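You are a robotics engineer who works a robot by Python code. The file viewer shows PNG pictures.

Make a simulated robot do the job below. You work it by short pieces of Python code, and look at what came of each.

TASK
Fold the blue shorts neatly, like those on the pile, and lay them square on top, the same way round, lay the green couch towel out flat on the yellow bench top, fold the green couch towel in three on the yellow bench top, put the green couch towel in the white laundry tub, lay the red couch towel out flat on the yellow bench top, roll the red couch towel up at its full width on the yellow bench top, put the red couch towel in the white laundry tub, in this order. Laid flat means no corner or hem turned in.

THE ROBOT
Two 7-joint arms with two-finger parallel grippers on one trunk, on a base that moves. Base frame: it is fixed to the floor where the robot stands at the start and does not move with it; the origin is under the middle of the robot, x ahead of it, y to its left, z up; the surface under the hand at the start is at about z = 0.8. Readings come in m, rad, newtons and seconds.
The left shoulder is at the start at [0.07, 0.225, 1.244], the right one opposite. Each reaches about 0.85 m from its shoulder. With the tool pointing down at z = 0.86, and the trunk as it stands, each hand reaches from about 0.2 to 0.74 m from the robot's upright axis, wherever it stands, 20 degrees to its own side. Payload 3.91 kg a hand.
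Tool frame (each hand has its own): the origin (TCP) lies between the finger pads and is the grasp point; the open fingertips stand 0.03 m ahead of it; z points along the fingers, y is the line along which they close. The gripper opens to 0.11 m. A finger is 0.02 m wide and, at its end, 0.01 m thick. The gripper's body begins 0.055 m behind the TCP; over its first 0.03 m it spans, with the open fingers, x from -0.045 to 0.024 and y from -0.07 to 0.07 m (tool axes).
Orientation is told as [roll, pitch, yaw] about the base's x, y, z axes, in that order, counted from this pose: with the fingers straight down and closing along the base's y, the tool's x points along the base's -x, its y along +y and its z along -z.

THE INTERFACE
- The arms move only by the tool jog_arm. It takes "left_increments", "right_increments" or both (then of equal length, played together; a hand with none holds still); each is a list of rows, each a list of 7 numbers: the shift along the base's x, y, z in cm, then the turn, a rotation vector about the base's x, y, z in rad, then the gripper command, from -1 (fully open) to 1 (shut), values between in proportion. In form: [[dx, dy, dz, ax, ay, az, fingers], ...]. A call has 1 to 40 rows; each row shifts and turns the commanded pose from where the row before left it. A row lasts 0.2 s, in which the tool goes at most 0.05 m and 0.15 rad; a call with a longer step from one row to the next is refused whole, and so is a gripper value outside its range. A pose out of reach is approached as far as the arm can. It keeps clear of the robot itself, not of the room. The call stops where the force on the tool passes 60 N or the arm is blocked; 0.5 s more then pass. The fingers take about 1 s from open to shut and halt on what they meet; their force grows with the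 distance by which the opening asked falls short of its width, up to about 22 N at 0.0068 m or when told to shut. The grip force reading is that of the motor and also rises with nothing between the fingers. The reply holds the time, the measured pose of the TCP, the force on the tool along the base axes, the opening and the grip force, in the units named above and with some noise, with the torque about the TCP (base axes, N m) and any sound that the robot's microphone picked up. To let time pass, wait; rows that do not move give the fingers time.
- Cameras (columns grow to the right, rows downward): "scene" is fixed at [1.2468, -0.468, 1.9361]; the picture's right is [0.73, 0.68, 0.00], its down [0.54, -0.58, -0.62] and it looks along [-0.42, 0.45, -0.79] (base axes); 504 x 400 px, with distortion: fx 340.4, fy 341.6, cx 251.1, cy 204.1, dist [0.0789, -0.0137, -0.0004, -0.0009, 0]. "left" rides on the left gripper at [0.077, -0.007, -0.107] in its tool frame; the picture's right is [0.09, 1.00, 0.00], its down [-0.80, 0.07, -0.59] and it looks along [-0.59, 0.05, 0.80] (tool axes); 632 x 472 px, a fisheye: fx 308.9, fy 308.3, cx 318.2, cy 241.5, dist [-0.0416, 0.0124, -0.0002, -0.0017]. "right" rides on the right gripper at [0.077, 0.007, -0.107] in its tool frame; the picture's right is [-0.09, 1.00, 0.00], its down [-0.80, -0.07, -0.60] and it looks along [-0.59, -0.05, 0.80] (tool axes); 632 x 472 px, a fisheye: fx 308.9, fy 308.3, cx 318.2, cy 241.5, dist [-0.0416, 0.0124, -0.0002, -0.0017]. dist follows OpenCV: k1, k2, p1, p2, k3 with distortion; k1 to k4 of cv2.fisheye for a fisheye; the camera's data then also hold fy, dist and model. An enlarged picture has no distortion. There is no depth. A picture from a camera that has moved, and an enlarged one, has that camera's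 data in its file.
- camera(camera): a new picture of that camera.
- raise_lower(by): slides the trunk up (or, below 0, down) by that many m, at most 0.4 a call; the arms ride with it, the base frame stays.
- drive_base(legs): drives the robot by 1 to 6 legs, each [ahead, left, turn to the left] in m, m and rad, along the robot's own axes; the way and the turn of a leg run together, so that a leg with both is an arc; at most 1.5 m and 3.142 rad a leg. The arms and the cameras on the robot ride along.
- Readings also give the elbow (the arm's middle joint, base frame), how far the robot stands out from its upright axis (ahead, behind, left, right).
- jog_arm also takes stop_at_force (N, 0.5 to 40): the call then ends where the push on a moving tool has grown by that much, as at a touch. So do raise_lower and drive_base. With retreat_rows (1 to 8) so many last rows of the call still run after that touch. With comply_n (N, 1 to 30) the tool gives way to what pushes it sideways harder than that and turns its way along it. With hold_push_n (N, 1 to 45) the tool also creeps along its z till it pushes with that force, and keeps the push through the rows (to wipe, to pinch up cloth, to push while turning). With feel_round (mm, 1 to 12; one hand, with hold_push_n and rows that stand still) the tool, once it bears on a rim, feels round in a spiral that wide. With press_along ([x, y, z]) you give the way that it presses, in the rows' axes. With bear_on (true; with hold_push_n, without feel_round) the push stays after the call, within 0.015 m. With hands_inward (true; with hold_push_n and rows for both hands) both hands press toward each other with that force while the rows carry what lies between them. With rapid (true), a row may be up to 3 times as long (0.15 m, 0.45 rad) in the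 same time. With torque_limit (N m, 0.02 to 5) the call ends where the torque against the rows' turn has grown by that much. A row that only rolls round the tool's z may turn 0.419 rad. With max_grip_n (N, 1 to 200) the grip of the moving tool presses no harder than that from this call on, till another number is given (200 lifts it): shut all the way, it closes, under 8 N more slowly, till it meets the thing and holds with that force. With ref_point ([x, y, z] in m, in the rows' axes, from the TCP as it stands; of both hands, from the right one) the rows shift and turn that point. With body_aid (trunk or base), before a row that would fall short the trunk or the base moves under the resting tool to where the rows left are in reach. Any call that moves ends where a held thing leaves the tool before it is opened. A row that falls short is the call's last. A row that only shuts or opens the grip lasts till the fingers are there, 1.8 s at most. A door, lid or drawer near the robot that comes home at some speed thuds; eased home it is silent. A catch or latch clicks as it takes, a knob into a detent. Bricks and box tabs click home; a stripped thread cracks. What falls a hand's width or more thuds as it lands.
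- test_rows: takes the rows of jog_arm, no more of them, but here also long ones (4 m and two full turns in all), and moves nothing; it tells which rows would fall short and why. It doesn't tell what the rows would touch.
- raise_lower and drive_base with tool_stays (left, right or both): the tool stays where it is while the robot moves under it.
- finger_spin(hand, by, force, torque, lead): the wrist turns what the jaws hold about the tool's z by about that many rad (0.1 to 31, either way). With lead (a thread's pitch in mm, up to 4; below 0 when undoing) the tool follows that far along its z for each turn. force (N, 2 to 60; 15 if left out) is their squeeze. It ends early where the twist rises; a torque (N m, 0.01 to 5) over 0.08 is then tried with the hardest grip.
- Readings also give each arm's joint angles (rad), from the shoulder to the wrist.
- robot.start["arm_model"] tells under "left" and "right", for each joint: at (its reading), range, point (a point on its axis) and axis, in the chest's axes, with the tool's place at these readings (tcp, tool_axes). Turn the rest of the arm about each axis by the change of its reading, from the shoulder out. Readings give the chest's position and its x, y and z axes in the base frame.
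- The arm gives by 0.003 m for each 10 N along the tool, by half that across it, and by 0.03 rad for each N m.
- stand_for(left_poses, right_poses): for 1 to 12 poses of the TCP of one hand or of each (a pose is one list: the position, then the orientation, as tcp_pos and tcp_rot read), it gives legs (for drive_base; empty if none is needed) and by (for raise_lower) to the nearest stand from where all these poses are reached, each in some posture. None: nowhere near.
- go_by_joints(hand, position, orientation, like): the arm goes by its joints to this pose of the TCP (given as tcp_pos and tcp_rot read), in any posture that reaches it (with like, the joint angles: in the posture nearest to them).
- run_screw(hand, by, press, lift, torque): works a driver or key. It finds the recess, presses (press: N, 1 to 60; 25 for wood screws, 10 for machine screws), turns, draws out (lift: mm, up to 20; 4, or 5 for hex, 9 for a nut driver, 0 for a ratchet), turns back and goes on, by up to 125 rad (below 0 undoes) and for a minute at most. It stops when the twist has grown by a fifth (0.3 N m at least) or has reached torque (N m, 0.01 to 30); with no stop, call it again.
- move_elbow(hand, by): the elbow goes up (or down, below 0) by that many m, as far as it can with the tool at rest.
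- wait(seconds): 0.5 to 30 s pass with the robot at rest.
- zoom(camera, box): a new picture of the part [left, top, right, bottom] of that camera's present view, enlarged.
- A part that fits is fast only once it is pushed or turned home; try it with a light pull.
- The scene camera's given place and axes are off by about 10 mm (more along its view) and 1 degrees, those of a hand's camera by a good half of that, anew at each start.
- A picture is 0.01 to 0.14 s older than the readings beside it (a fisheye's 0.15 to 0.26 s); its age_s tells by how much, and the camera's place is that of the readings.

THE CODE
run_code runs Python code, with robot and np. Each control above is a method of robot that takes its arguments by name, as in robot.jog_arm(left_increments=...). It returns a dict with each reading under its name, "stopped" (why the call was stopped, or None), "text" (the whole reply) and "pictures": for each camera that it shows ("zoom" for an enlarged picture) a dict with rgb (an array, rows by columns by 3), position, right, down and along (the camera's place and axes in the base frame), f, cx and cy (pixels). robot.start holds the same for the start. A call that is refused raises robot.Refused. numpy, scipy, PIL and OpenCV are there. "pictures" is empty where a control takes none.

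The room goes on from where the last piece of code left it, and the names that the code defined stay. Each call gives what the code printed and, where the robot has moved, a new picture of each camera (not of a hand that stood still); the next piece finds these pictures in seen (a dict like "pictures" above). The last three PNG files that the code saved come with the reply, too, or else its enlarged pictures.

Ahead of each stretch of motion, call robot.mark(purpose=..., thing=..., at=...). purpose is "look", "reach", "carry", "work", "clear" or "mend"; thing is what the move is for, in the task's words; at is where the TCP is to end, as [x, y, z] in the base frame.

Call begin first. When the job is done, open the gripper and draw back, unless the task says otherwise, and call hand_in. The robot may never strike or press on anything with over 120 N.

Request:
begin()

```text
The code runs in /workdir/runs/start0.
time_s: 0.0
left_tcp_pos: [0.3885, 0.4799, 1.164]
left_tcp_rot: [-0.002, 0.002, 0.0]
left_contact_force: [0.0, 0.0, 0.0]
left_torque: [0.0, 0.0, 0.0]
left_grip_width: 0.11
left_finger_force: 0.0
left_joint angles: [0.007, 2.412, -0.138, 1.796, -1.21, 0.785, 1.881]
left_elbow: [0.088, 0.427, 1.466]
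right_tcp_pos: [0.4388, 0.0651, 1.1315]
right_tcp_rot: [-0.002, 0.002, 0.0]
right_contact_force: [0.0, 0.0, 0.0]
right_torque: [0.0, 0.0, 0.0]
right_grip_width: 0.11
right_finger_force: 0.1
right_joint angles: [2.642, -0.157, -2.339, 1.667, -0.452, 0.962, -2.737]
right_elbow: [0.223, -0.164, 1.496]
trunk travel left (down, up): [-0.739, 0.201]
robot x, y, heading: [-0.0022, -0.0003, -0.001]
stands out: [0.49, 0.26, 0.55, 0.28]
chest position: [0.004, 0.0029, 1.2439]
chest axes: [[1.0, 0.0, -0.0032], [0.0, 1.0, -0.0023], [0.0032, 0.0023, 1.0]]
at 0 s; pictures: scene, right, left
```

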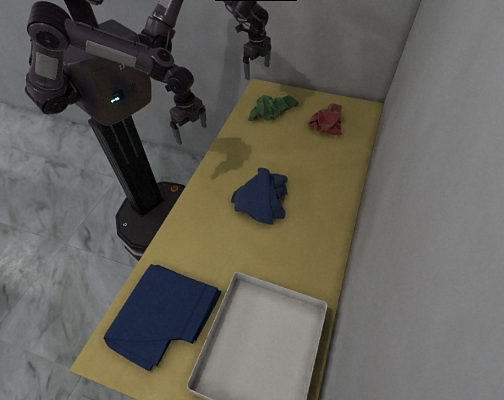

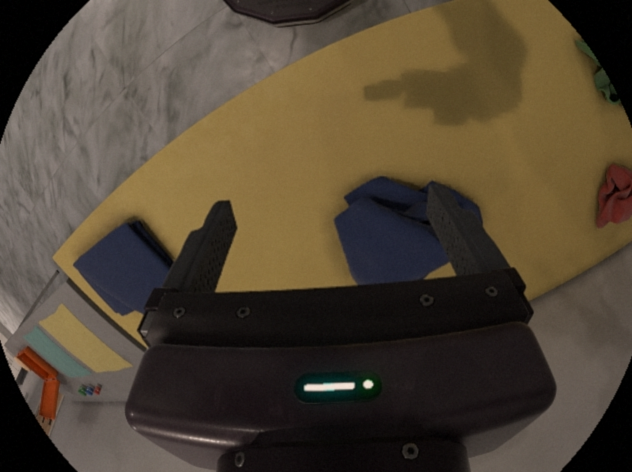

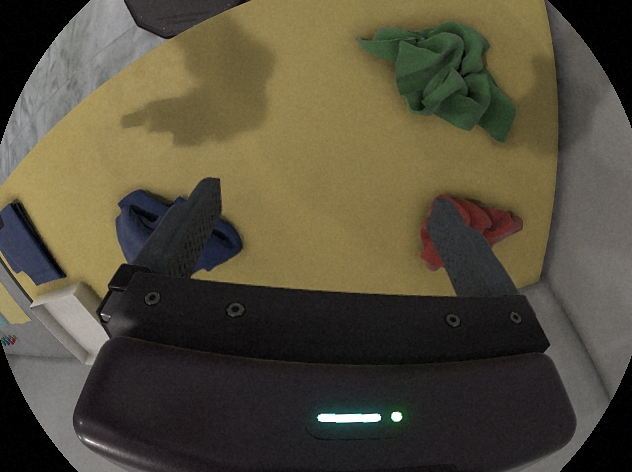

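```python
import pprint
s=robot.start
print(s.keys())
for k,v in s['pictures'].items():
    print(k,{a:b for a,b in v.items() if a!='rgb'})
pprint.pprint(s['arm_model'])
z1=robot.zoom(camera='scene',box=[85,245,245,385])
z2=robot.zoom(camera='scene',box=[210,150,310,235])
z3=robot.zoom(camera='scene',box=[230,70,370,160])
print({a:b for a,b in z1['pictures']['zoom'].items() if a!='rgb'}, z1['pictures']['zoom']['rgb'].shape)
```

```text
dict_keys(['stopped', 'text', 'time_s', 'left_tcp_pos', 'left_tcp_rot', 'left_contact_force', 'left_torque', 'left_grip_width', 'left_finger_force', 'left_joint angles', 'left_elbow', 'right_tcp_pos', 'right_tcp_rot', 'right_contact_force', 'right_torque', 'right_grip_width', 'right_finger_force', 'right_joint angles', 'right_elbow', 'trunk travel left (down, up)', 'robot x, y, heading', 'stands out', 'chest position', 'chest axes', 'pictures', 'arm_model'])
scene {'position': array([ 1.2468, -0.468 ,  1.9361]), 'right': array([0.7325, 0.6807, 0.    ]), 'down': array([ 0.5357, -0.5765, -0.617 ]), 'along': array([-0.42 ,  0.452, -0.787]), 'f': 340.4, 'cx': 251.1, 'cy': 204.1, 'fy': 341.6, 'dist': array([ 0.0789, -0.0137, -0.0004, -0.0009,  0.    ]), 'model': 'radial', 'age_s': 0.02}
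right {'position': array([0.3617, 0.0723, 1.2382]), 'right': array([ 8.700e-02,  9.962e-01, -8.000e-04]), 'down': array([ 0.8008, -0.0695,  0.5948]), 'along': array([ 0.5925, -0.0524, -0.8039]), 'f': 308.9, 'cx': 318.2, 'cy': 241.5, 'fy': 308.3, 'dist': array([-0.0416,  0.0124, -0.0002, -0.0017]), 'model': 'fisheye', 'age_s': 0.216}
left {'position': array([0.3108, 0.4725, 1.2717]), 'right': array([-0.0881,  0.9961, -0.0016]), 'down': array([0.8013, 0.0719, 0.5939]), 'along': array([ 0.5918,  0.0509, -0.8045]), 'f': 308.9, 'cx': 318.2, 'cy': 241.5, 'fy': 308.3, 'dist': array([-0.0416,  0.0124, -0.0002, -0.0017]), 'model': 'fisheye', 'age_s': 0.183}
{'left': {'at': [0.00785,
                 2.41205,
                 -0.13823,
                 1.79542,
                 -1.20986,
                 0.78592,
                 1.88129],
          'axis': [[0.0, -1.0, -0.0023],
                   [0.9999, 0.0, 0.011],
                   [0.0082, -0.6648, -0.7469],
                   [-0.1305, 0.7399, -0.66],
                   [-0.2129, -0.671, -0.7102],
                   [-0.952, 0.3061, -0.0038],
                   [-0.0048, -0.0025, 1.0]],
          'point': [[0.066, 0.1522, 0.0008],
                    [0.066, 0.2222, 0.0009],
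                    [0.0653, 0.282, 0.0681],
                    [0.0834, 0.4237, 0.2234],
                    [0.3636, 0.4235, 0.1677],
                    [0.3801, 0.4741, 0.1149],
                    [0.3804, 0.4743, 0.0599]],
          'range': [[-1.15192, 2.96706],
                    [-0.40143, 2.56563],
                    [-2.56563, 2.56563],
                    [0.03491, 2.51327],
                    [-1.46608, 1.46608],
                    [-2.00713, 2.00713],
                    [-3.00197, 3.00197]],
          'slides': [False, False, False, False, False, False, False],
          'tcp': [0.381, 0.4746, -0.0751],
          'tool_axes': [[-1.0, 0.0005, -0.0048],
                        [0.0005, 1.0, 0.0025],
                        [0.0048, 0.0025, -1.0]]},
 'right': {'at': [2.64278,
                  -0.15725,
                  -2.33839,
                  1.66696,
                  -0.45134,
                  0.96203,
                  -2.73685],
           'axis': [[0.0, -1.0, -0.0023],
                    [0.8797, 0.0011, -0.4756],
                    [0.4697, 0.1547, 0.8692],
                    [-0.6847, 0.6853, 0.2481],
                    [0.5211, 0.2223, 0.824],
                    [-0.3939, 0.9191, 0.0011],
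                    [0.0055, 0.0035, -1.0]],
           'point': [[0.066, -0.1578, 0.0],
                     [0.066, -0.2278, -0.0001],
                     [0.1083, -0.2139, 0.0781],
                     [0.2181, -0.1672, 0.2521],
                     [0.3737, 0.0349, 0.1234],
                     [0.4305, 0.0593, 0.0809],
                     [0.4308, 0.0595, 0.0259]],
           'range': [[-1.15192, 2.96706],
                     [-0.40143, 2.56563],
                     [-2.56563, 2.56563],
                     [0.03491, 2.51327],
                     [-1.46608, 1.46608],
                     [-2.00713, 2.00713],
                     [-3.00197, 3.00197]],
           'slides': [False, False, False, False, False, False, False],
           'tcp': [0.4316, 0.06, -0.1091],
           'tool_axes': [[-1.0, -0.0002, -0.0055],
                         [-0.0002, 1.0, 0.0035],
                         [0.0055, 0.0035, -1.0]]}}
{'position': array([ 1.2468, -0.468 ,  1.9361]), 'right': array([0.7325, 0.6807, 0.    ]), 'down': array([ 0.5357, -0.5765, -0.617 ]), 'along': array([-0.42 ,  0.452, -0.787]), 'f': 984.7, 'cx': 496.1, 'cy': -115.8, 'age_s': 0.02} (396, 504, 3)
at 0 s; pictures: 002_zoom.png, 003_zoom.png, 004_zoom.png
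```

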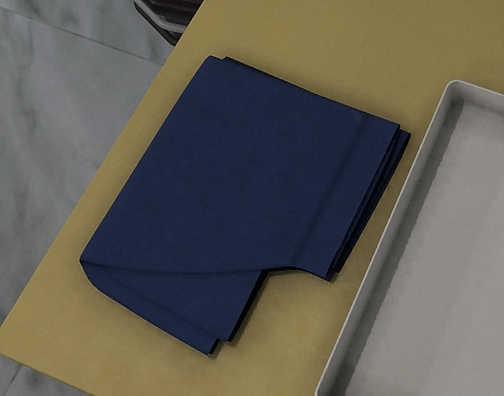

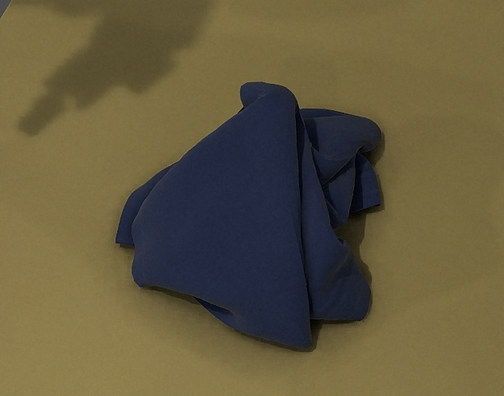

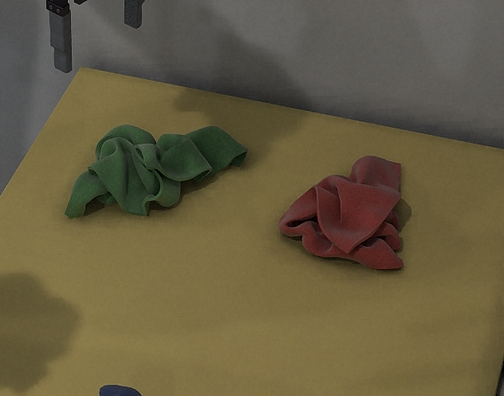

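```python
import cv2, numpy as np
from PIL import Image, ImageDraw
from scipy.spatial.transform import Rotation as Rot
np.set_printoptions(precision=4,suppress=True,linewidth=160)
def proj(p,P):
    P=np.asarray(P,float); d=P-p['position']
    x=d@p['right']; y=d@p['down']; z=d@p['along']
    m=p.get('model'); fx=p['f']; fy=p.get('fy',fx)
    if m=='fisheye':
        r=np.hypot(x,y)+1e-12; th=np.arctan2(r,z); k=p['dist']
        td=th*(1+k[0]*th**2+k[1]*th**4+k[2]*th**6+k[3]*th**8)
        u=fx*td*x/r+p['cx']; v=fy*td*y/r+p['cy']
        bad=th>1.35
    else:
        a=x/z;b=y/z
        if m=='radial':
            k=p['dist']; r2=a*a+b*b; g=1+k[0]*r2+k[1]*r2**2+k[4]*r2**3
            a,b=a*g+2*k[2]*a*b+k[3]*(r2+2*a*a), b*g+k[2]*(r2+2*b*b)+2*k[3]*a*b
        u=fx*a+p['cx']; v=fy*b+p['cy']; bad=z<=0
    u=np.where(bad,-1e4,u)
    return np.stack([u,v],-1)
def ray(p,u,v):
    m=p.get('model'); fx=p['f']; fy=p.get('fy',fx)
    K=np.array([[fx,0,p['cx']],[0,fy,p['cy']],[0,0,1.]])
    pt=np.array([[[u,v]]],float)
    if m=='fisheye':
        a=(u-p['cx'])/fx;b=(v-p['cy'])/fy; td=np.hypot(a,b)+1e-12; k=p['dist']; th=td
        for _ in range(30): th=td/(1+k[0]*th**2+k[1]*th**4+k[2]*th**6+k[3]*th**8)
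        d=np.array([np.sin(th)*a/td,np.sin(th)*b/td,np.cos(th)])
    elif m=='radial':
        a,b=cv2.undistortPoints(pt,K,np.array(p['dist']))[0,0]; d=np.array([a,b,1])
    else: d=np.array([(u-p['cx'])/fx,(v-p['cy'])/fy,1])
    d=d[0]*p['right']+d[1]*p['down']+d[2]*p['along']
    return d/np.linalg.norm(d)
def onz(p,u,v,z=0.8):
    d=ray(p,u,v); return p['position']+d*(z-p['position'][2])/d[2]
def tri(obs):
    A=np.zeros((3,3));b=np.zeros(3)
    for p,u,v in obs:
        d=ray(p,u,v); M=np.eye(3)-np.outer(d,d); A+=M; b+=M@p['position']
    X=np.linalg.solve(A,b)
    return X,[float(np.linalg.norm(np.cross(X-p['position'],ray(p,u,v)))) for p,u,v in obs]
def gam(im,g=0.65):
    return (255*(im/255.)**g).astype(np.uint8)
def ortho(p,xr,yr,z=0.8,res=0.001,grid=0.05,g=0.7,name=None):
    # picture: up = +x , left = +y
    xs=np.arange(xr[1],xr[0],-res); ys=np.arange(yr[1],yr[0],-res)
    X,Y=np.meshgrid(xs,ys,indexing='ij')
    uv=proj(p,np.stack([X,Y,np.full_like(X,z)],-1)).astype(np.float32)
    im=cv2.remap(np.ascontiguousarray(p['rgb']),uv[...,0],uv[...,1],cv2.INTER_CUBIC)
    im=gam(im,g)
    if grid:
        ov=im.copy()
        for x in np.arange(np.ceil(xr[0]/grid)*grid,xr[1],grid):
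            r=int(round((xr[1]-x)/res)); cv2.line(ov,(0,r),(im.shape[1],r),(255,255,255),1)
        for y in np.arange(np.ceil(yr[0]/grid)*grid,yr[1],grid):
            c=int(round((yr[1]-y)/res)); cv2.line(ov,(c,0),(c,im.shape[0]),(255,255,255),1)
        im=cv2.addWeighted(ov,0.22,im,0.78,0)
        for x in np.arange(np.ceil(xr[0]/grid)*grid,xr[1],grid):
            r=int(round((xr[1]-x)/res)); cv2.putText(im,'%.2f'%x,(1,r+4),0,0.38,(255,255,255),1,cv2.LINE_AA)
        for y in np.arange(np.ceil(yr[0]/grid)*grid,yr[1],grid):
            c=int(round((yr[1]-y)/res)); cv2.putText(im,'%.2f'%y,(c-15,11),0,0.38,(255,255,255),1,cv2.LINE_AA)
    if name: Image.fromarray(im).save(name)
    return im
P0=robot.start['pictures']
ortho(P0['scene'],(0.1,1.2),(-0.95,1.1),res=0.002,grid=0.1,name='a.png')
ortho(P0['right'],(0.1,1.2),(-0.95,1.1),res=0.002,grid=0.1,name='b.png')
ortho(P0['left'],(0.1,1.2),(-0.95,1.1),res=0.002,grid=0.1,name='c.png')
```

```text
at 0 s; pictures: a.png, b.png, c.png
```

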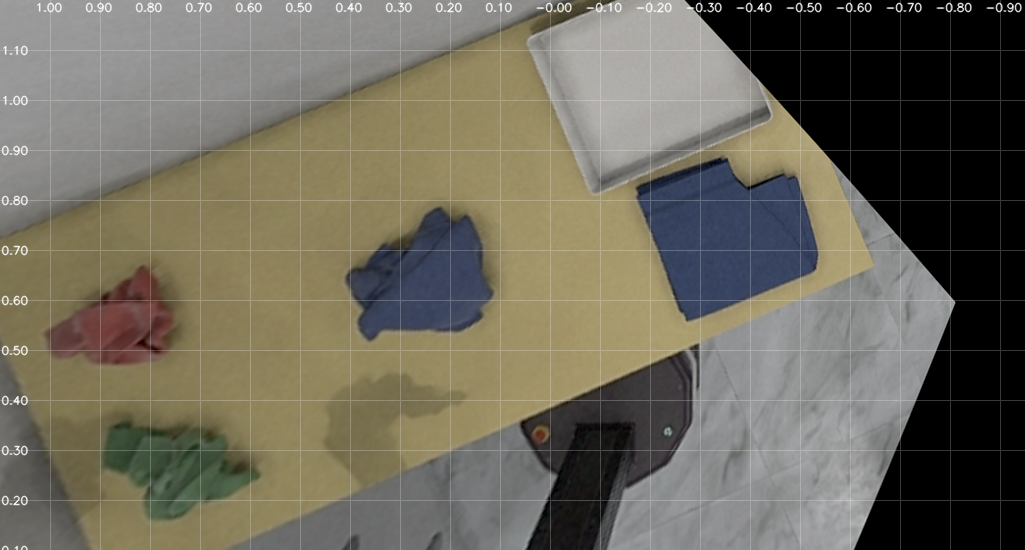

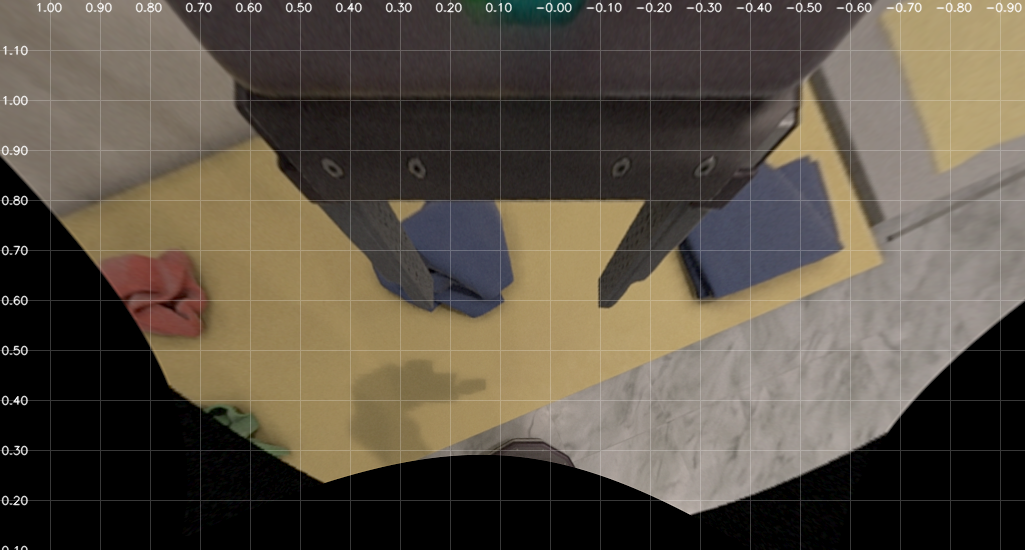

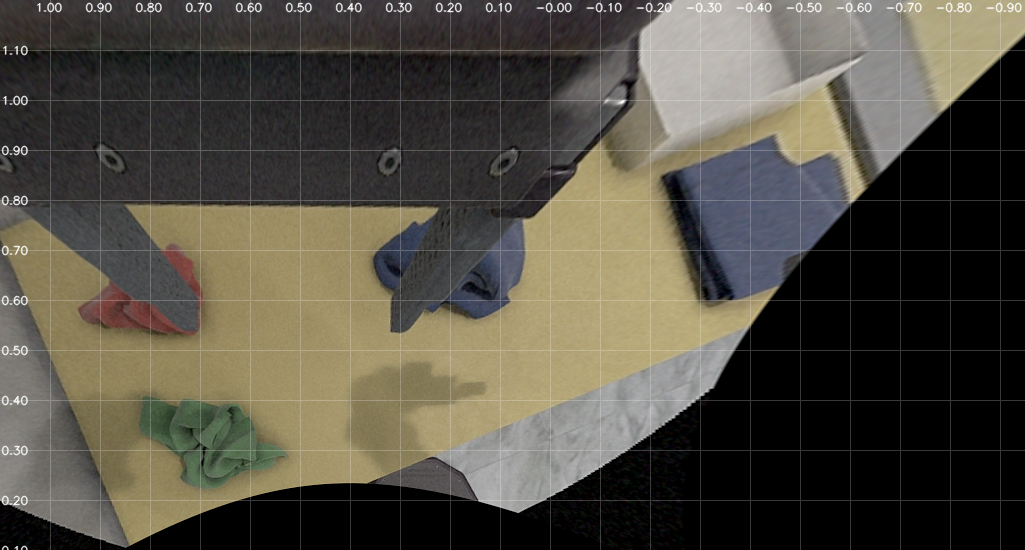

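```python
import time
t=time.time()
def Z(cam,box): return robot.zoom(camera=cam,box=[int(round(b)) for b in box])['pictures']['zoom']
za=Z('scene',[95,305,195,385]); zb=Z('scene',[140,255,240,335]); zc=Z('right',[60,205,200,325])
print(time.time()-t)
for n,z in zip('abc',(za,zb,zc)):
    Image.fromarray(cv2.resize(gam(z['rgb'],0.55),None,fx=2,fy=2,interpolation=cv2.INTER_CUBIC)).save(n+'.png')
    print({a:b for a,b in z.items() if a!='rgb'})
```

```text
1.1443367004394531
{'position': array([ 1.2468, -0.468 ,  1.9361]), 'right': array([0.7325, 0.6807, 0.    ]), 'down': array([ 0.5357, -0.5765, -0.617 ]), 'along': array([-0.42 ,  0.452, -0.787]), 'f': 1725.5, 'cx': 777.6, 'cy': -498.9, 'age_s': 0.02}
{'position': array([ 1.2468, -0.468 ,  1.9361]), 'right': array([0.7325, 0.6807, 0.    ]), 'down': array([ 0.5357, -0.5765, -0.617 ]), 'along': array([-0.42 ,  0.452, -0.787]), 'f': 1708.0, 'cx': 555.3, 'cy': -252.2, 'age_s': 0.02}
{'position': array([0.3617, 0.0723, 1.2382]), 'right': array([ 0.087 ,  0.9962, -0.0008]), 'down': array([ 0.8008, -0.0695,  0.5948]), 'along': array([ 0.5925, -0.0524, -0.8039]), 'f': 791.2, 'cx': 953.2, 'cy': 226.6, 'age_s': 0.216}
at 0 s; pictures: a.png, b.png, c.png
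```

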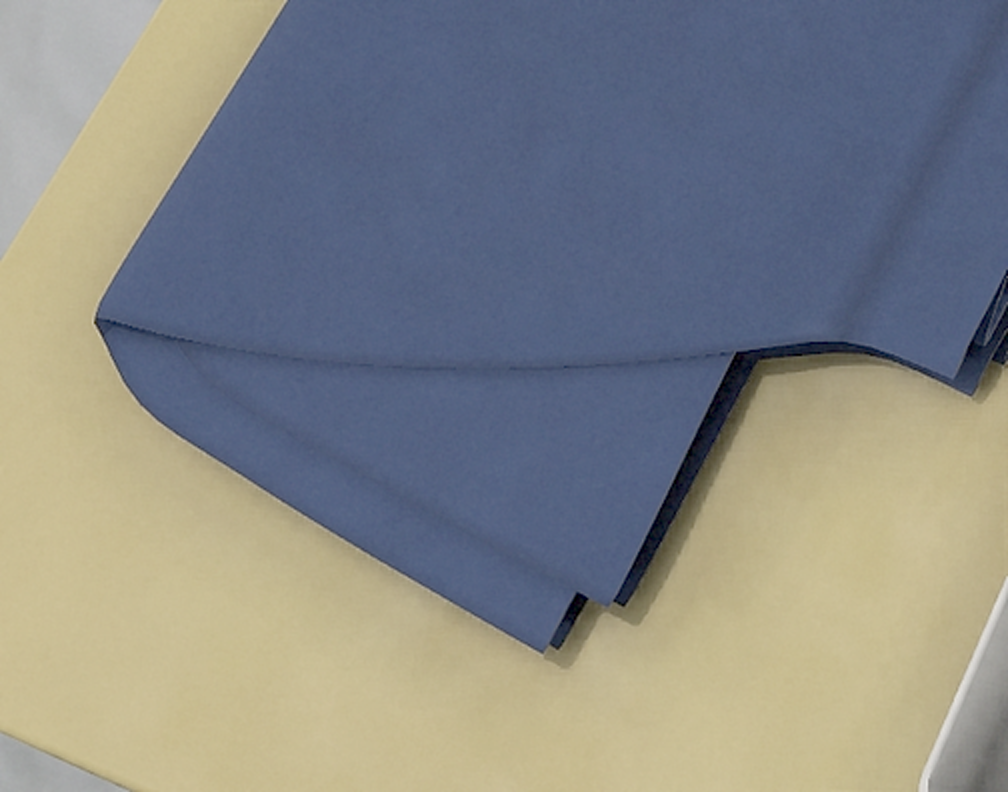

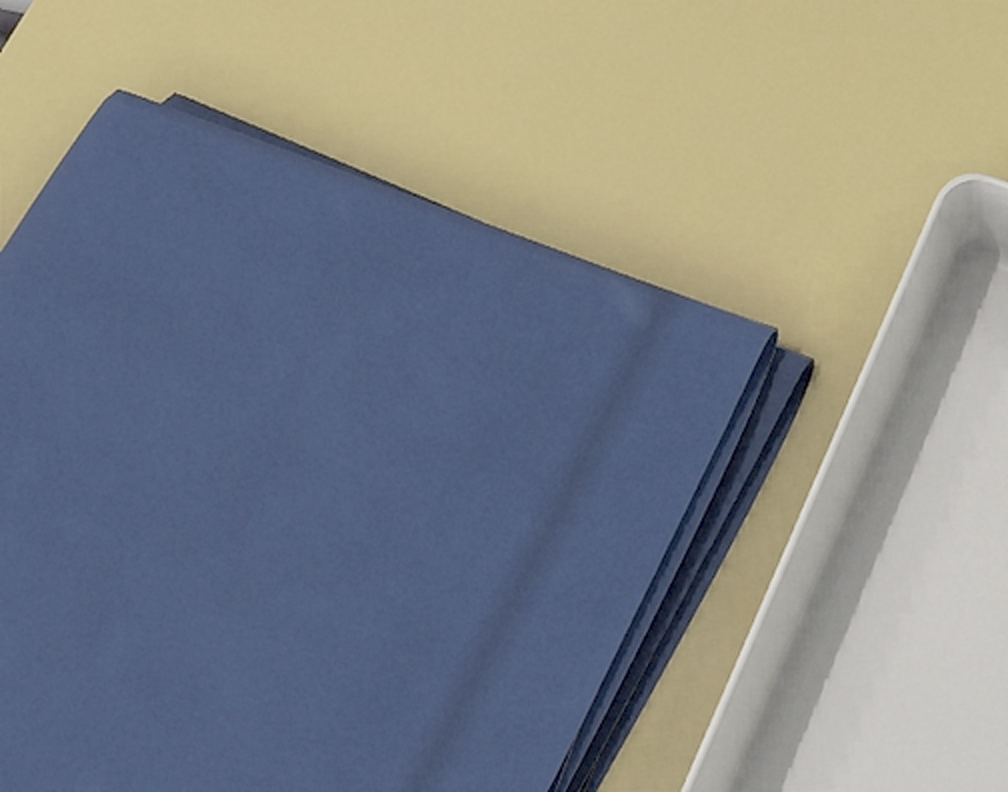

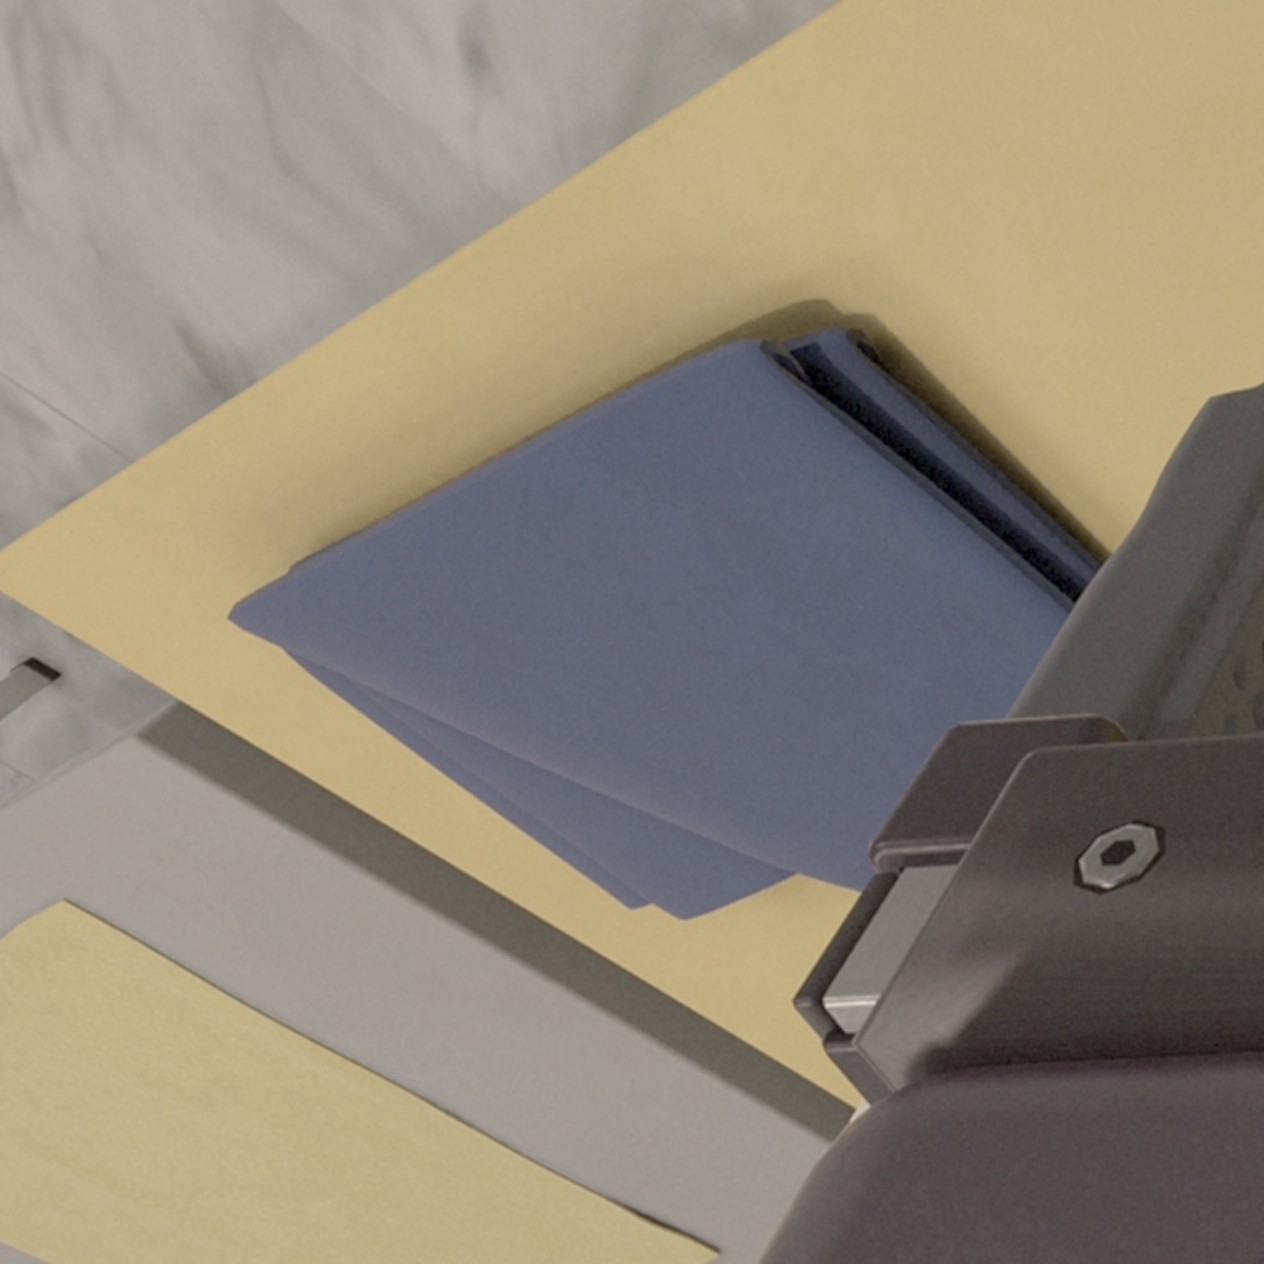

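```python
def sv(z,n,fx=2,g=0.55):
    Image.fromarray(cv2.resize(gam(z['rgb'],g),None,fx=fx,fy=fx,interpolation=cv2.INTER_CUBIC)).save(n+'.png')
zs=Z('scene',[218,162,302,229]); zr=Z('right',[325,165,495,295]); zl=Z('left',[105,175,255,290])
sv(zs,'a');sv(zr,'b',1.6);sv(zl,'c',1.6)
```

```text
at 0 s; pictures: a.png, b.png, c.png
```

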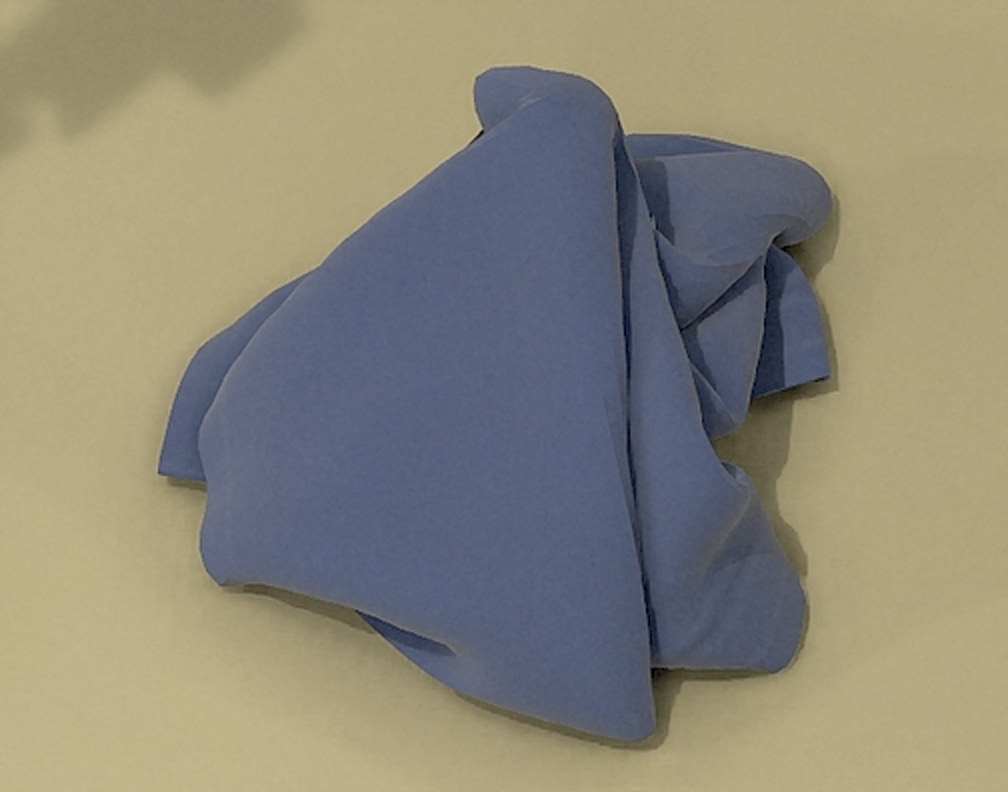

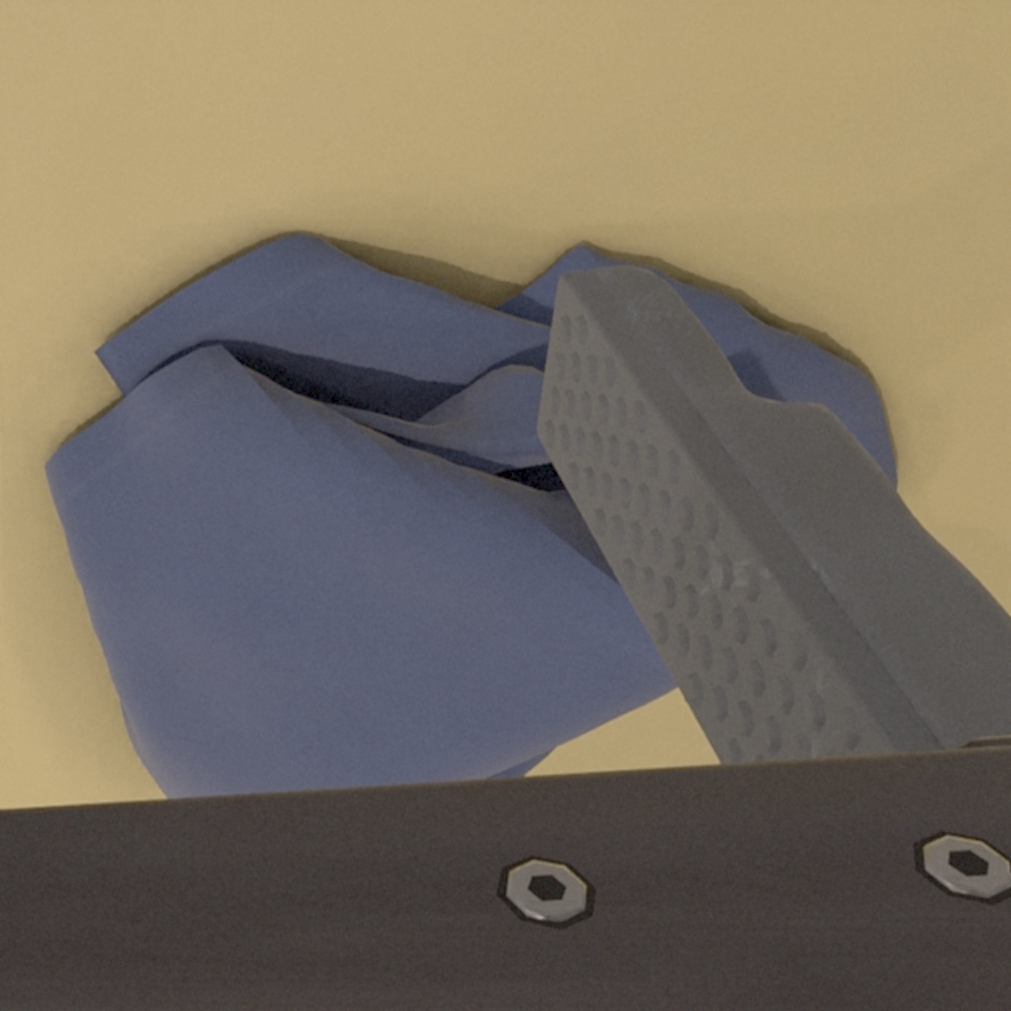

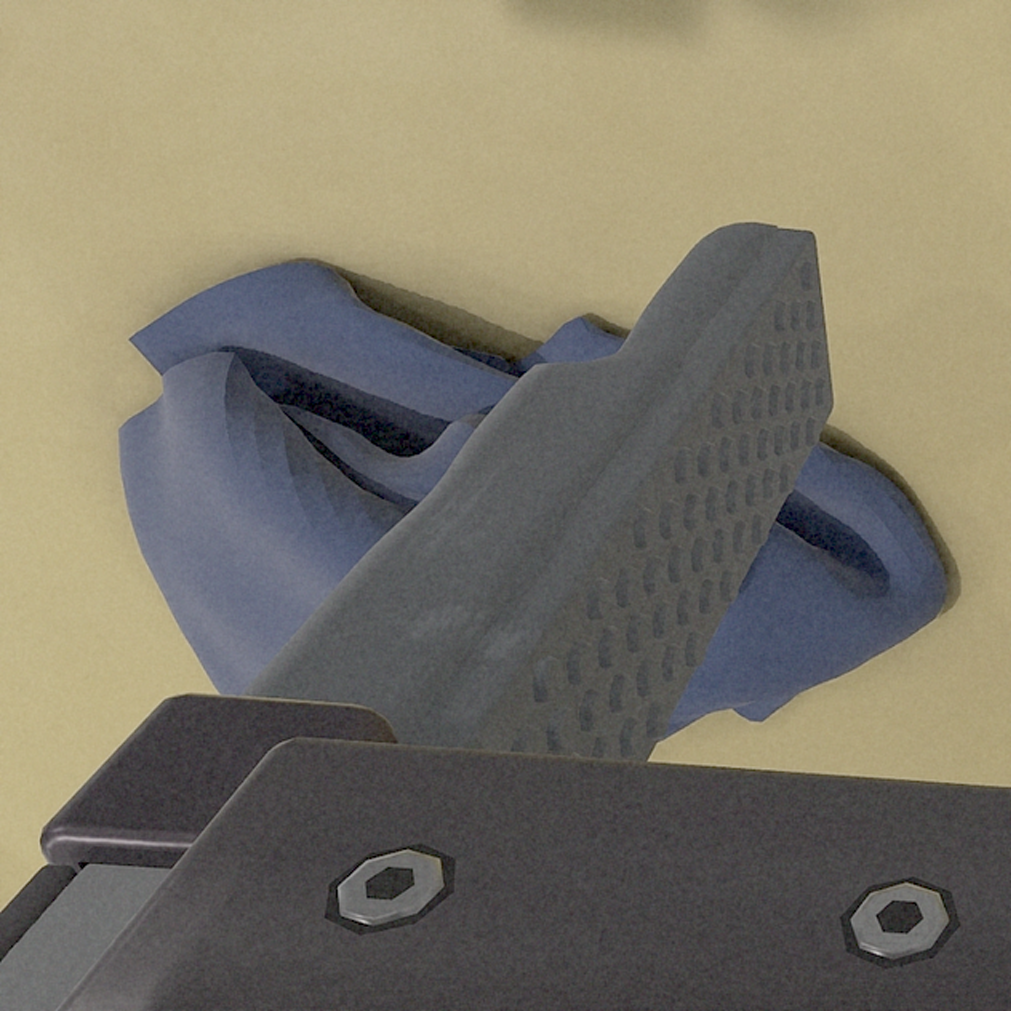

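```python
zg=Z('scene',[232,75,316,142]); zgl=Z('left',[350,5,525,160]); zh=Z('scene',[150,90,234,157])
sv(zg,'a');sv(zgl,'b',1.6);sv(zh,'c',2)
```

```text
at 0 s; pictures: a.png, b.png, c.png
```

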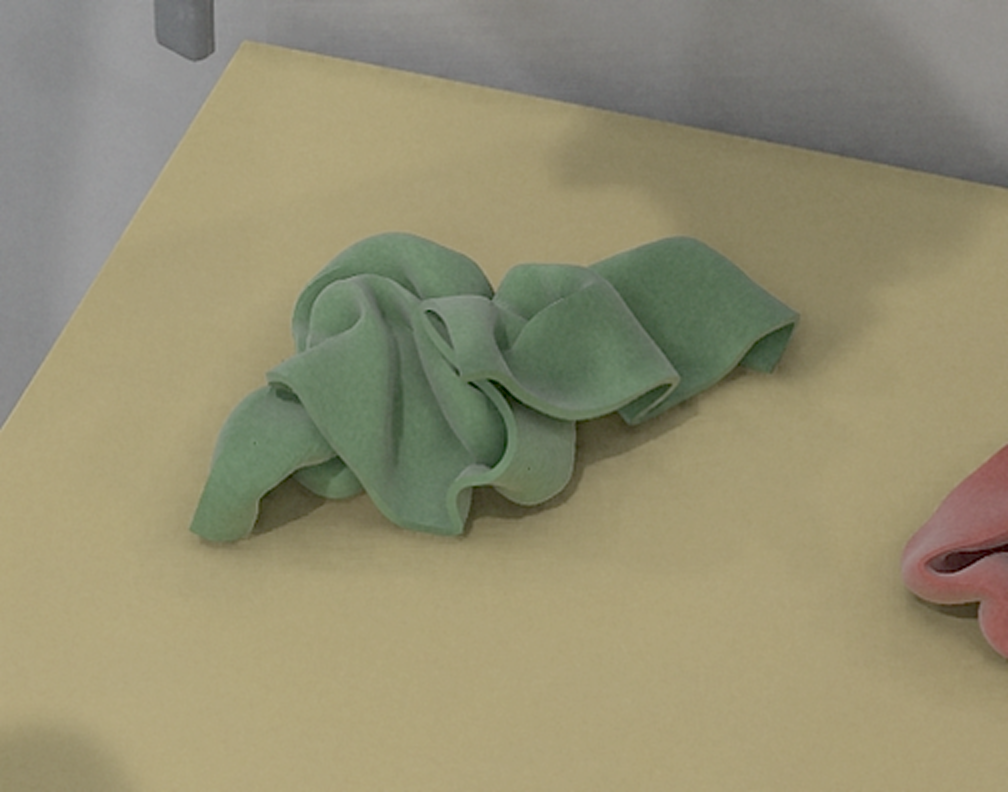

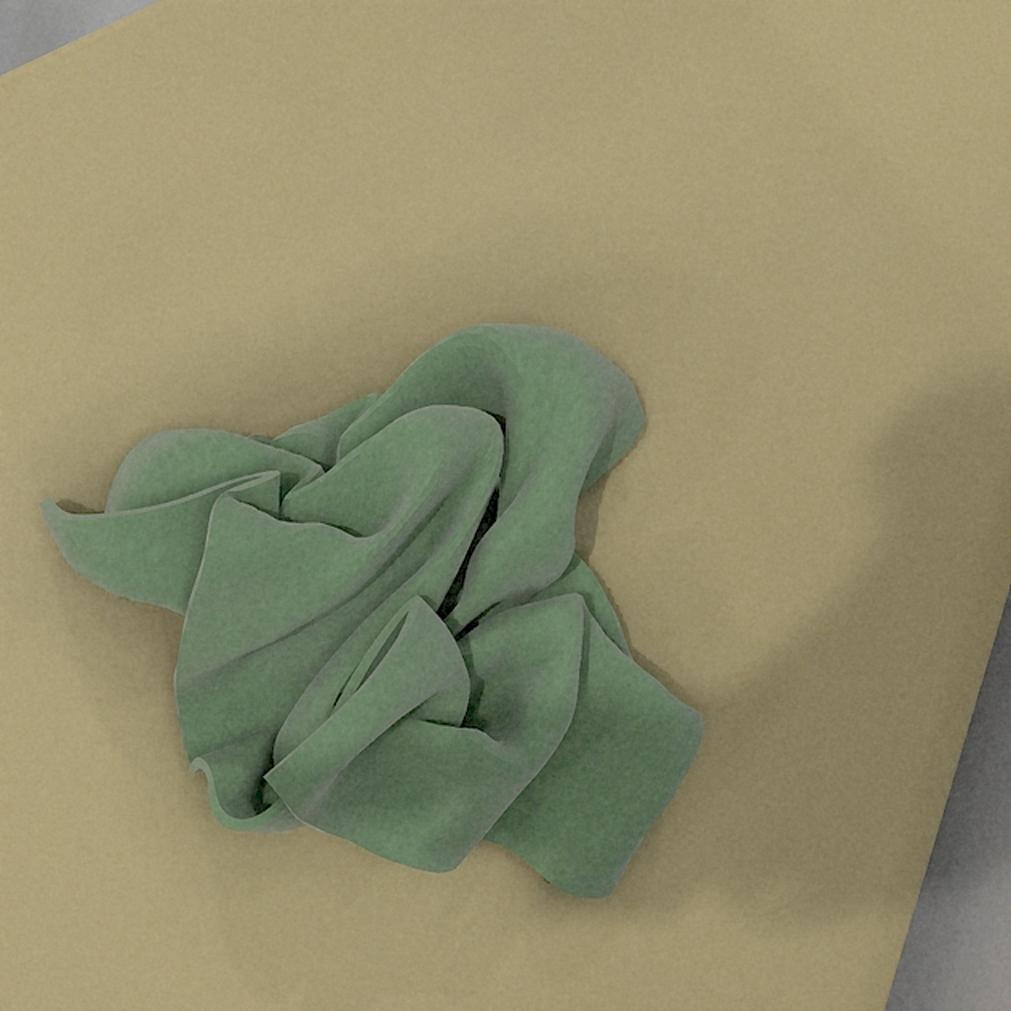

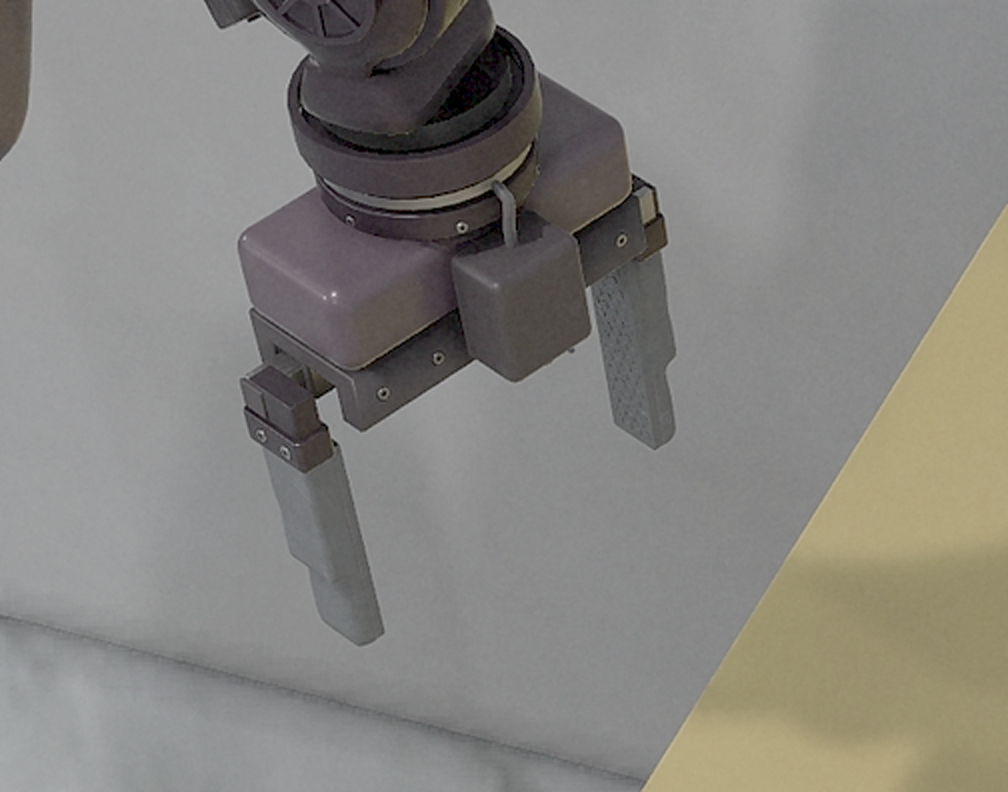

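```python
zd=Z('scene',[290,85,374,152]); zdl=Z('left',[405,175,535,290]); zh2=Z('scene',[215,25,299,92])
sv(zd,'a');sv(zdl,'b',1.6);sv(zh2,'c',2)
```

```text
at 0 s; pictures: a.png, b.png, c.png
```

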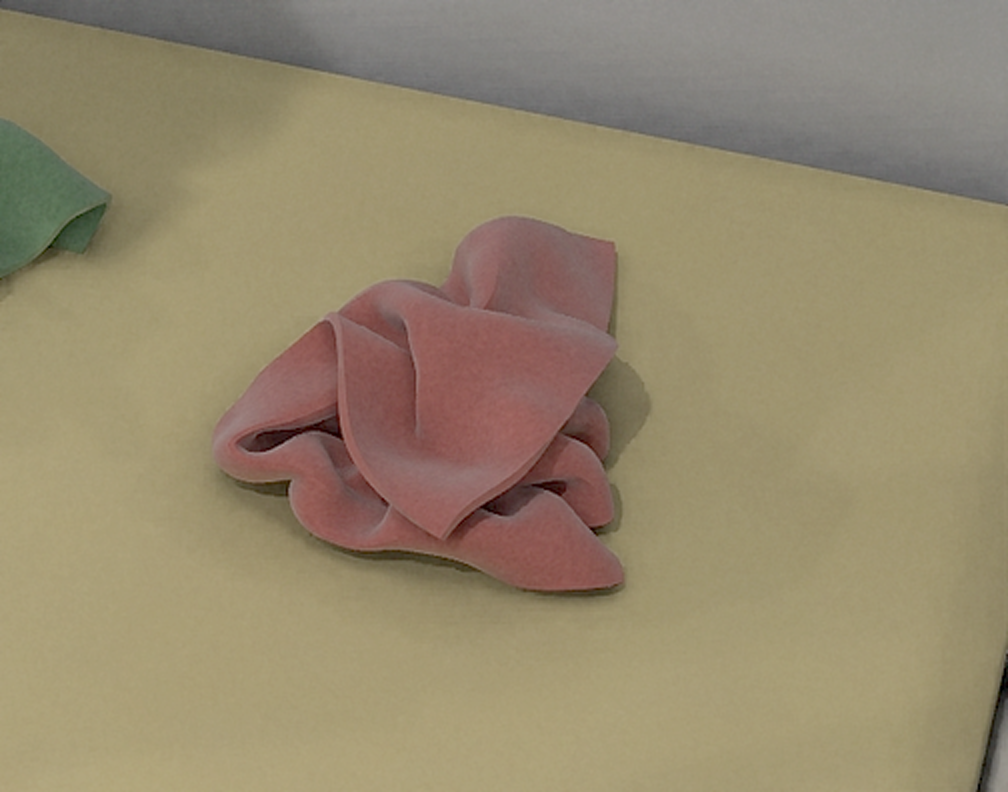

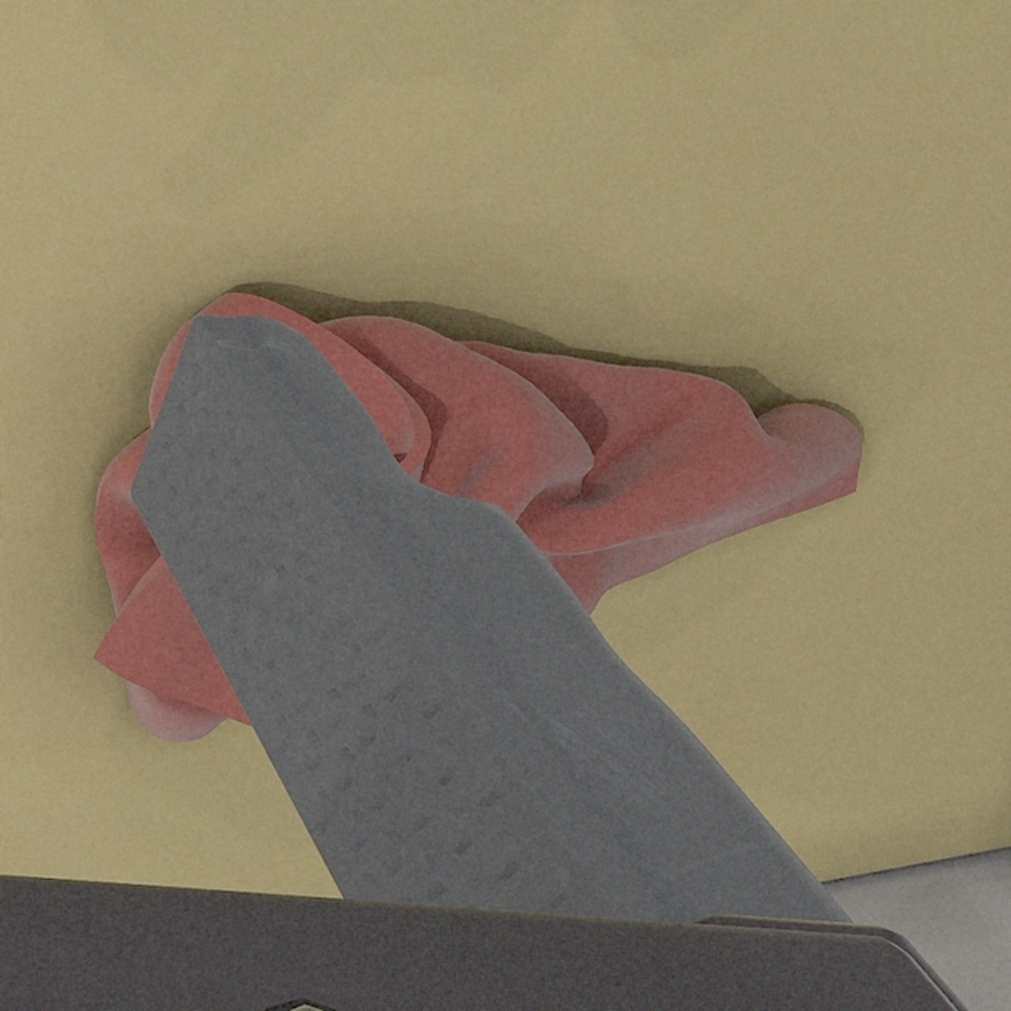

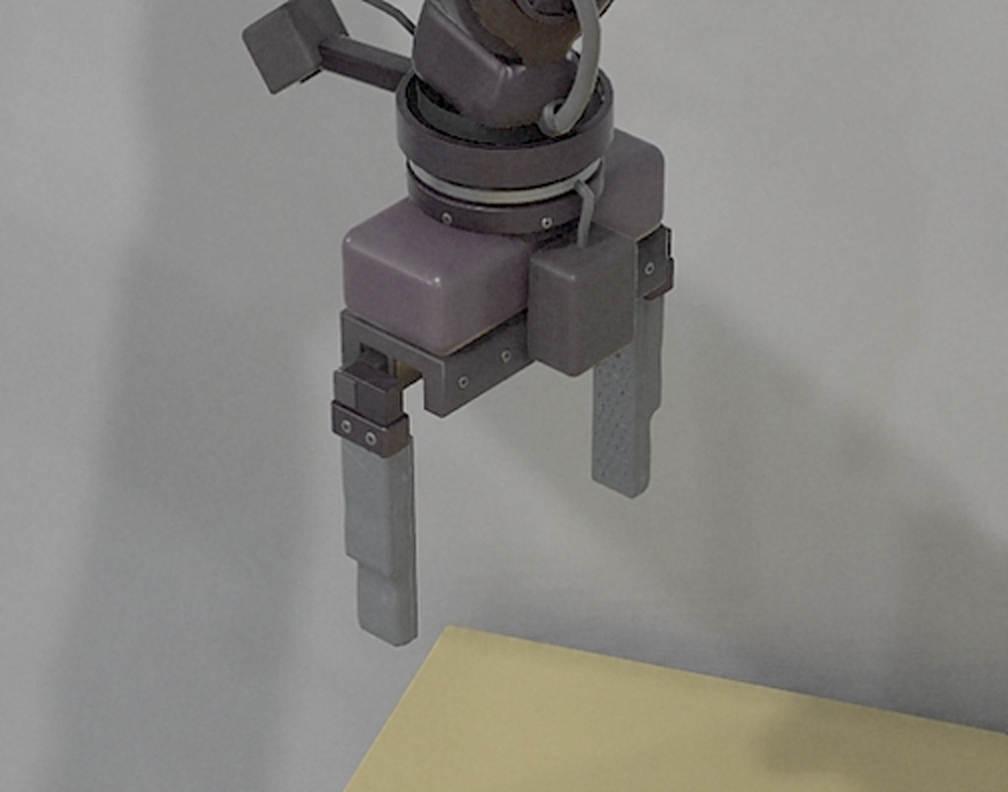

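```python
from scipy.optimize import least_squares
RD=np.diag([-1.,1,-1])
def toolR(rot): return Rot.from_euler('xyz',rot).as_matrix()@RD
def px(u,v,s): return ((u+.5)/s-.5,(v+.5)/s-.5)
CAL={'scene':np.zeros(6),'left':np.zeros(6),'right':np.zeros(6)}
def corr(p,c):
    A=np.stack([p['right'],p['down'],p['along']],1)
    U,_,Vt=np.linalg.svd(A);A=U@Vt
    q=dict(p); B=A@Rot.from_rotvec(c[3:]).as_matrix()
    q['position']=p['position']+A@c[:3]; q['right'],q['down'],q['along']=B.T
    return q
def tp(h,loc,st=robot.start): return np.array(st[h+'_tcp_pos'])+toolR(st[h+'_tcp_rot'])@np.array(loc)
known=[('scene',zh,px(655,449,2),tp('right',[-.01,.055,.03])),('scene',zh,px(617,424,2),tp('right',[.01,.055,.03])),('scene',zh,px(384,632,2),tp('right',[-.01,-.055,.03])),
('scene',zh2,px(633,498,2),tp('left',[-.01,.055,.03])),('scene',zh2,px(593,477,2),tp('left',[.01,.055,.03])),('scene',zh2,px(416,637,2),tp('left',[-.01,-.055,.03])),
('right',zr,px(558,277,1.6),tp('right',[.01,.055,.03])),('right',zr,px(538,432,1.6),tp('right',[-.01,.055,.03])),
('left',zl,px(813,232,1.6),tp('left',[.01,-.055,.03])),('left',zl,px(832,408,1.6),tp('left',[-.01,-.055,.03])),
('left',zdl,px(196,317,1.6),tp('left',[.01,.055,.03])),('left',zdl,px(132,492,1.6),tp('left',[-.01,.055,.03]))]
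tracks={'A':[('scene',zs,px(160,473,2)),('right',zr,px(96,352,1.6)),('left',zl,px(130,339,1.6))],
'B':[('scene',zs,px(830,378,2)),('left',zl,px(762,721,1.6))],
'g1':[('scene',zg,px(190,528,2)),('left',zgl,px(41,503,1.6))],
'g2':[('scene',zg,px(458,372,2)),('left',zgl,px(263,777,1.6))],
'r1':[('scene',zd,px(443,537,2)),('left',zdl,px(94,657,1.6))],
'r2':[('scene',zd,px(615,243,2)),('left',zdl,px(856,490,1.6))],
'p1':[('scene',za,px(96,320,2)),('right',zc,px(229,614,2))],
'p2':[('scene',za,px(610,605,2)),('right',zc,px(686,919,2))],
'p3':[('scene',za,px(545,653,2)),('right',zc,px(632,908,2))],
'p4':[('scene',zb,px(118,90,2)),('right',zc,px(762,341,2))],
'c1':[('scene',P0['scene'],(70,369.5)),('right',P0['right'],(52,259))],
'c2':[('scene',P0['scene'],(384,103)),('left',P0['left'],(541,281))]}
def ba(known,tracks,show=True):
    names=list(tracks); X0=np.array([tri([(p,*uv) for c,p,uv in tracks[n]])[0] for n in names])
    def f(x):
        C={'scene':x[:6],'left':x[6:12],'right':x[12:18]}; r=[]
        for c,p,uv,X in known:
            q=corr(p,C[c]); d=np.linalg.norm(X-q['position'])
            r+=list((proj(q,X)-uv)/(p['f']*0.0012/d))
        for i,n in enumerate(names):
            X=x[18+3*i:21+3*i]
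            for c,p,uv in tracks[n]:
                r+=list((proj(corr(p,C[c]),X)-uv)/1.2)
        r+=list(C['scene']/[.008,.008,.015,.012,.012,.012])
        for h in('left','right'): r+=list(C[h]/[.004,.004,.006,.007,.007,.007])
        return np.array(r)
    o=least_squares(f,np.r_[np.zeros(18),X0.ravel()],loss='soft_l1')
    x=o.x
    if show:
        print(np.round(o.fun,1)); print(x[:18].reshape(3,6))
        for i,n in enumerate(names): print(n,x[18+3*i:21+3*i])
    return {'scene':x[:6],'left':x[6:12],'right':x[12:18]}
CAL=ba(known,tracks)
```

```text
[-0.5  0.6 -1.8 -0.2  0.4 -0.2  0.2  0.1 -0.6  0.1  1.7 -1.  -0.1 -0.8 -0.4  0.5  0.2  0.1  0.4  0.6 -0.2 -0.6 -0.5  0.3 -0.5  0.3  0.4  0.2  0.  -0.   0.2
 -0.1 -0.1 -0.1  0.3 -0.  -0.1 -0.1  0.3 -0.1 -0.2 -0.1 -0.5  0.4  0.3  0.3 -0.   0.   0.   0.  -0.2 -0.   0.1  0.1  0.5  0.  -0.7 -0.2 -0.3 -0.   0.3  0.1
  0.4  0.  -0.2 -0.1 -0.1 -0.   0.2  0.   0.2 -0.3 -0.2 -0.1 -0.3  0.7 -1.8 -1.7 -0.7  0.9 -1.1  0.1  0.6  0.3 -0.  -0.3 -1.5 -0.2 -1.6 -0.3 -0.5  1.5]
[[-0.0026  0.0056 -0.0266 -0.0208 -0.0087  0.0103]
 [-0.0045  0.0006  0.0033  0.0024 -0.0002 -0.0021]
 [-0.0059 -0.0009 -0.0098 -0.0024 -0.0035  0.0102]]
A [0.594  0.0862 0.8092]
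B [0.7458 0.2779 0.8134]
g1 [0.2898 0.5176 0.8119]
g2 [0.363  0.6043 0.8804]
r1 [0.6491 0.6908 0.8358]
r2 [0.5781 0.9309 0.809 ]
p1 [ 0.6817 -0.573   0.8198]
p2 [ 0.8703 -0.5136  0.815 ]
p3 [ 0.865 -0.536  0.812]
p4 [ 0.5872 -0.3171  0.8236]
c1 [ 0.6751 -0.692   0.7959]
c2 [0.7299 1.101  0.8038]
at 0 s; pictures: none, as the robot has not moved
```

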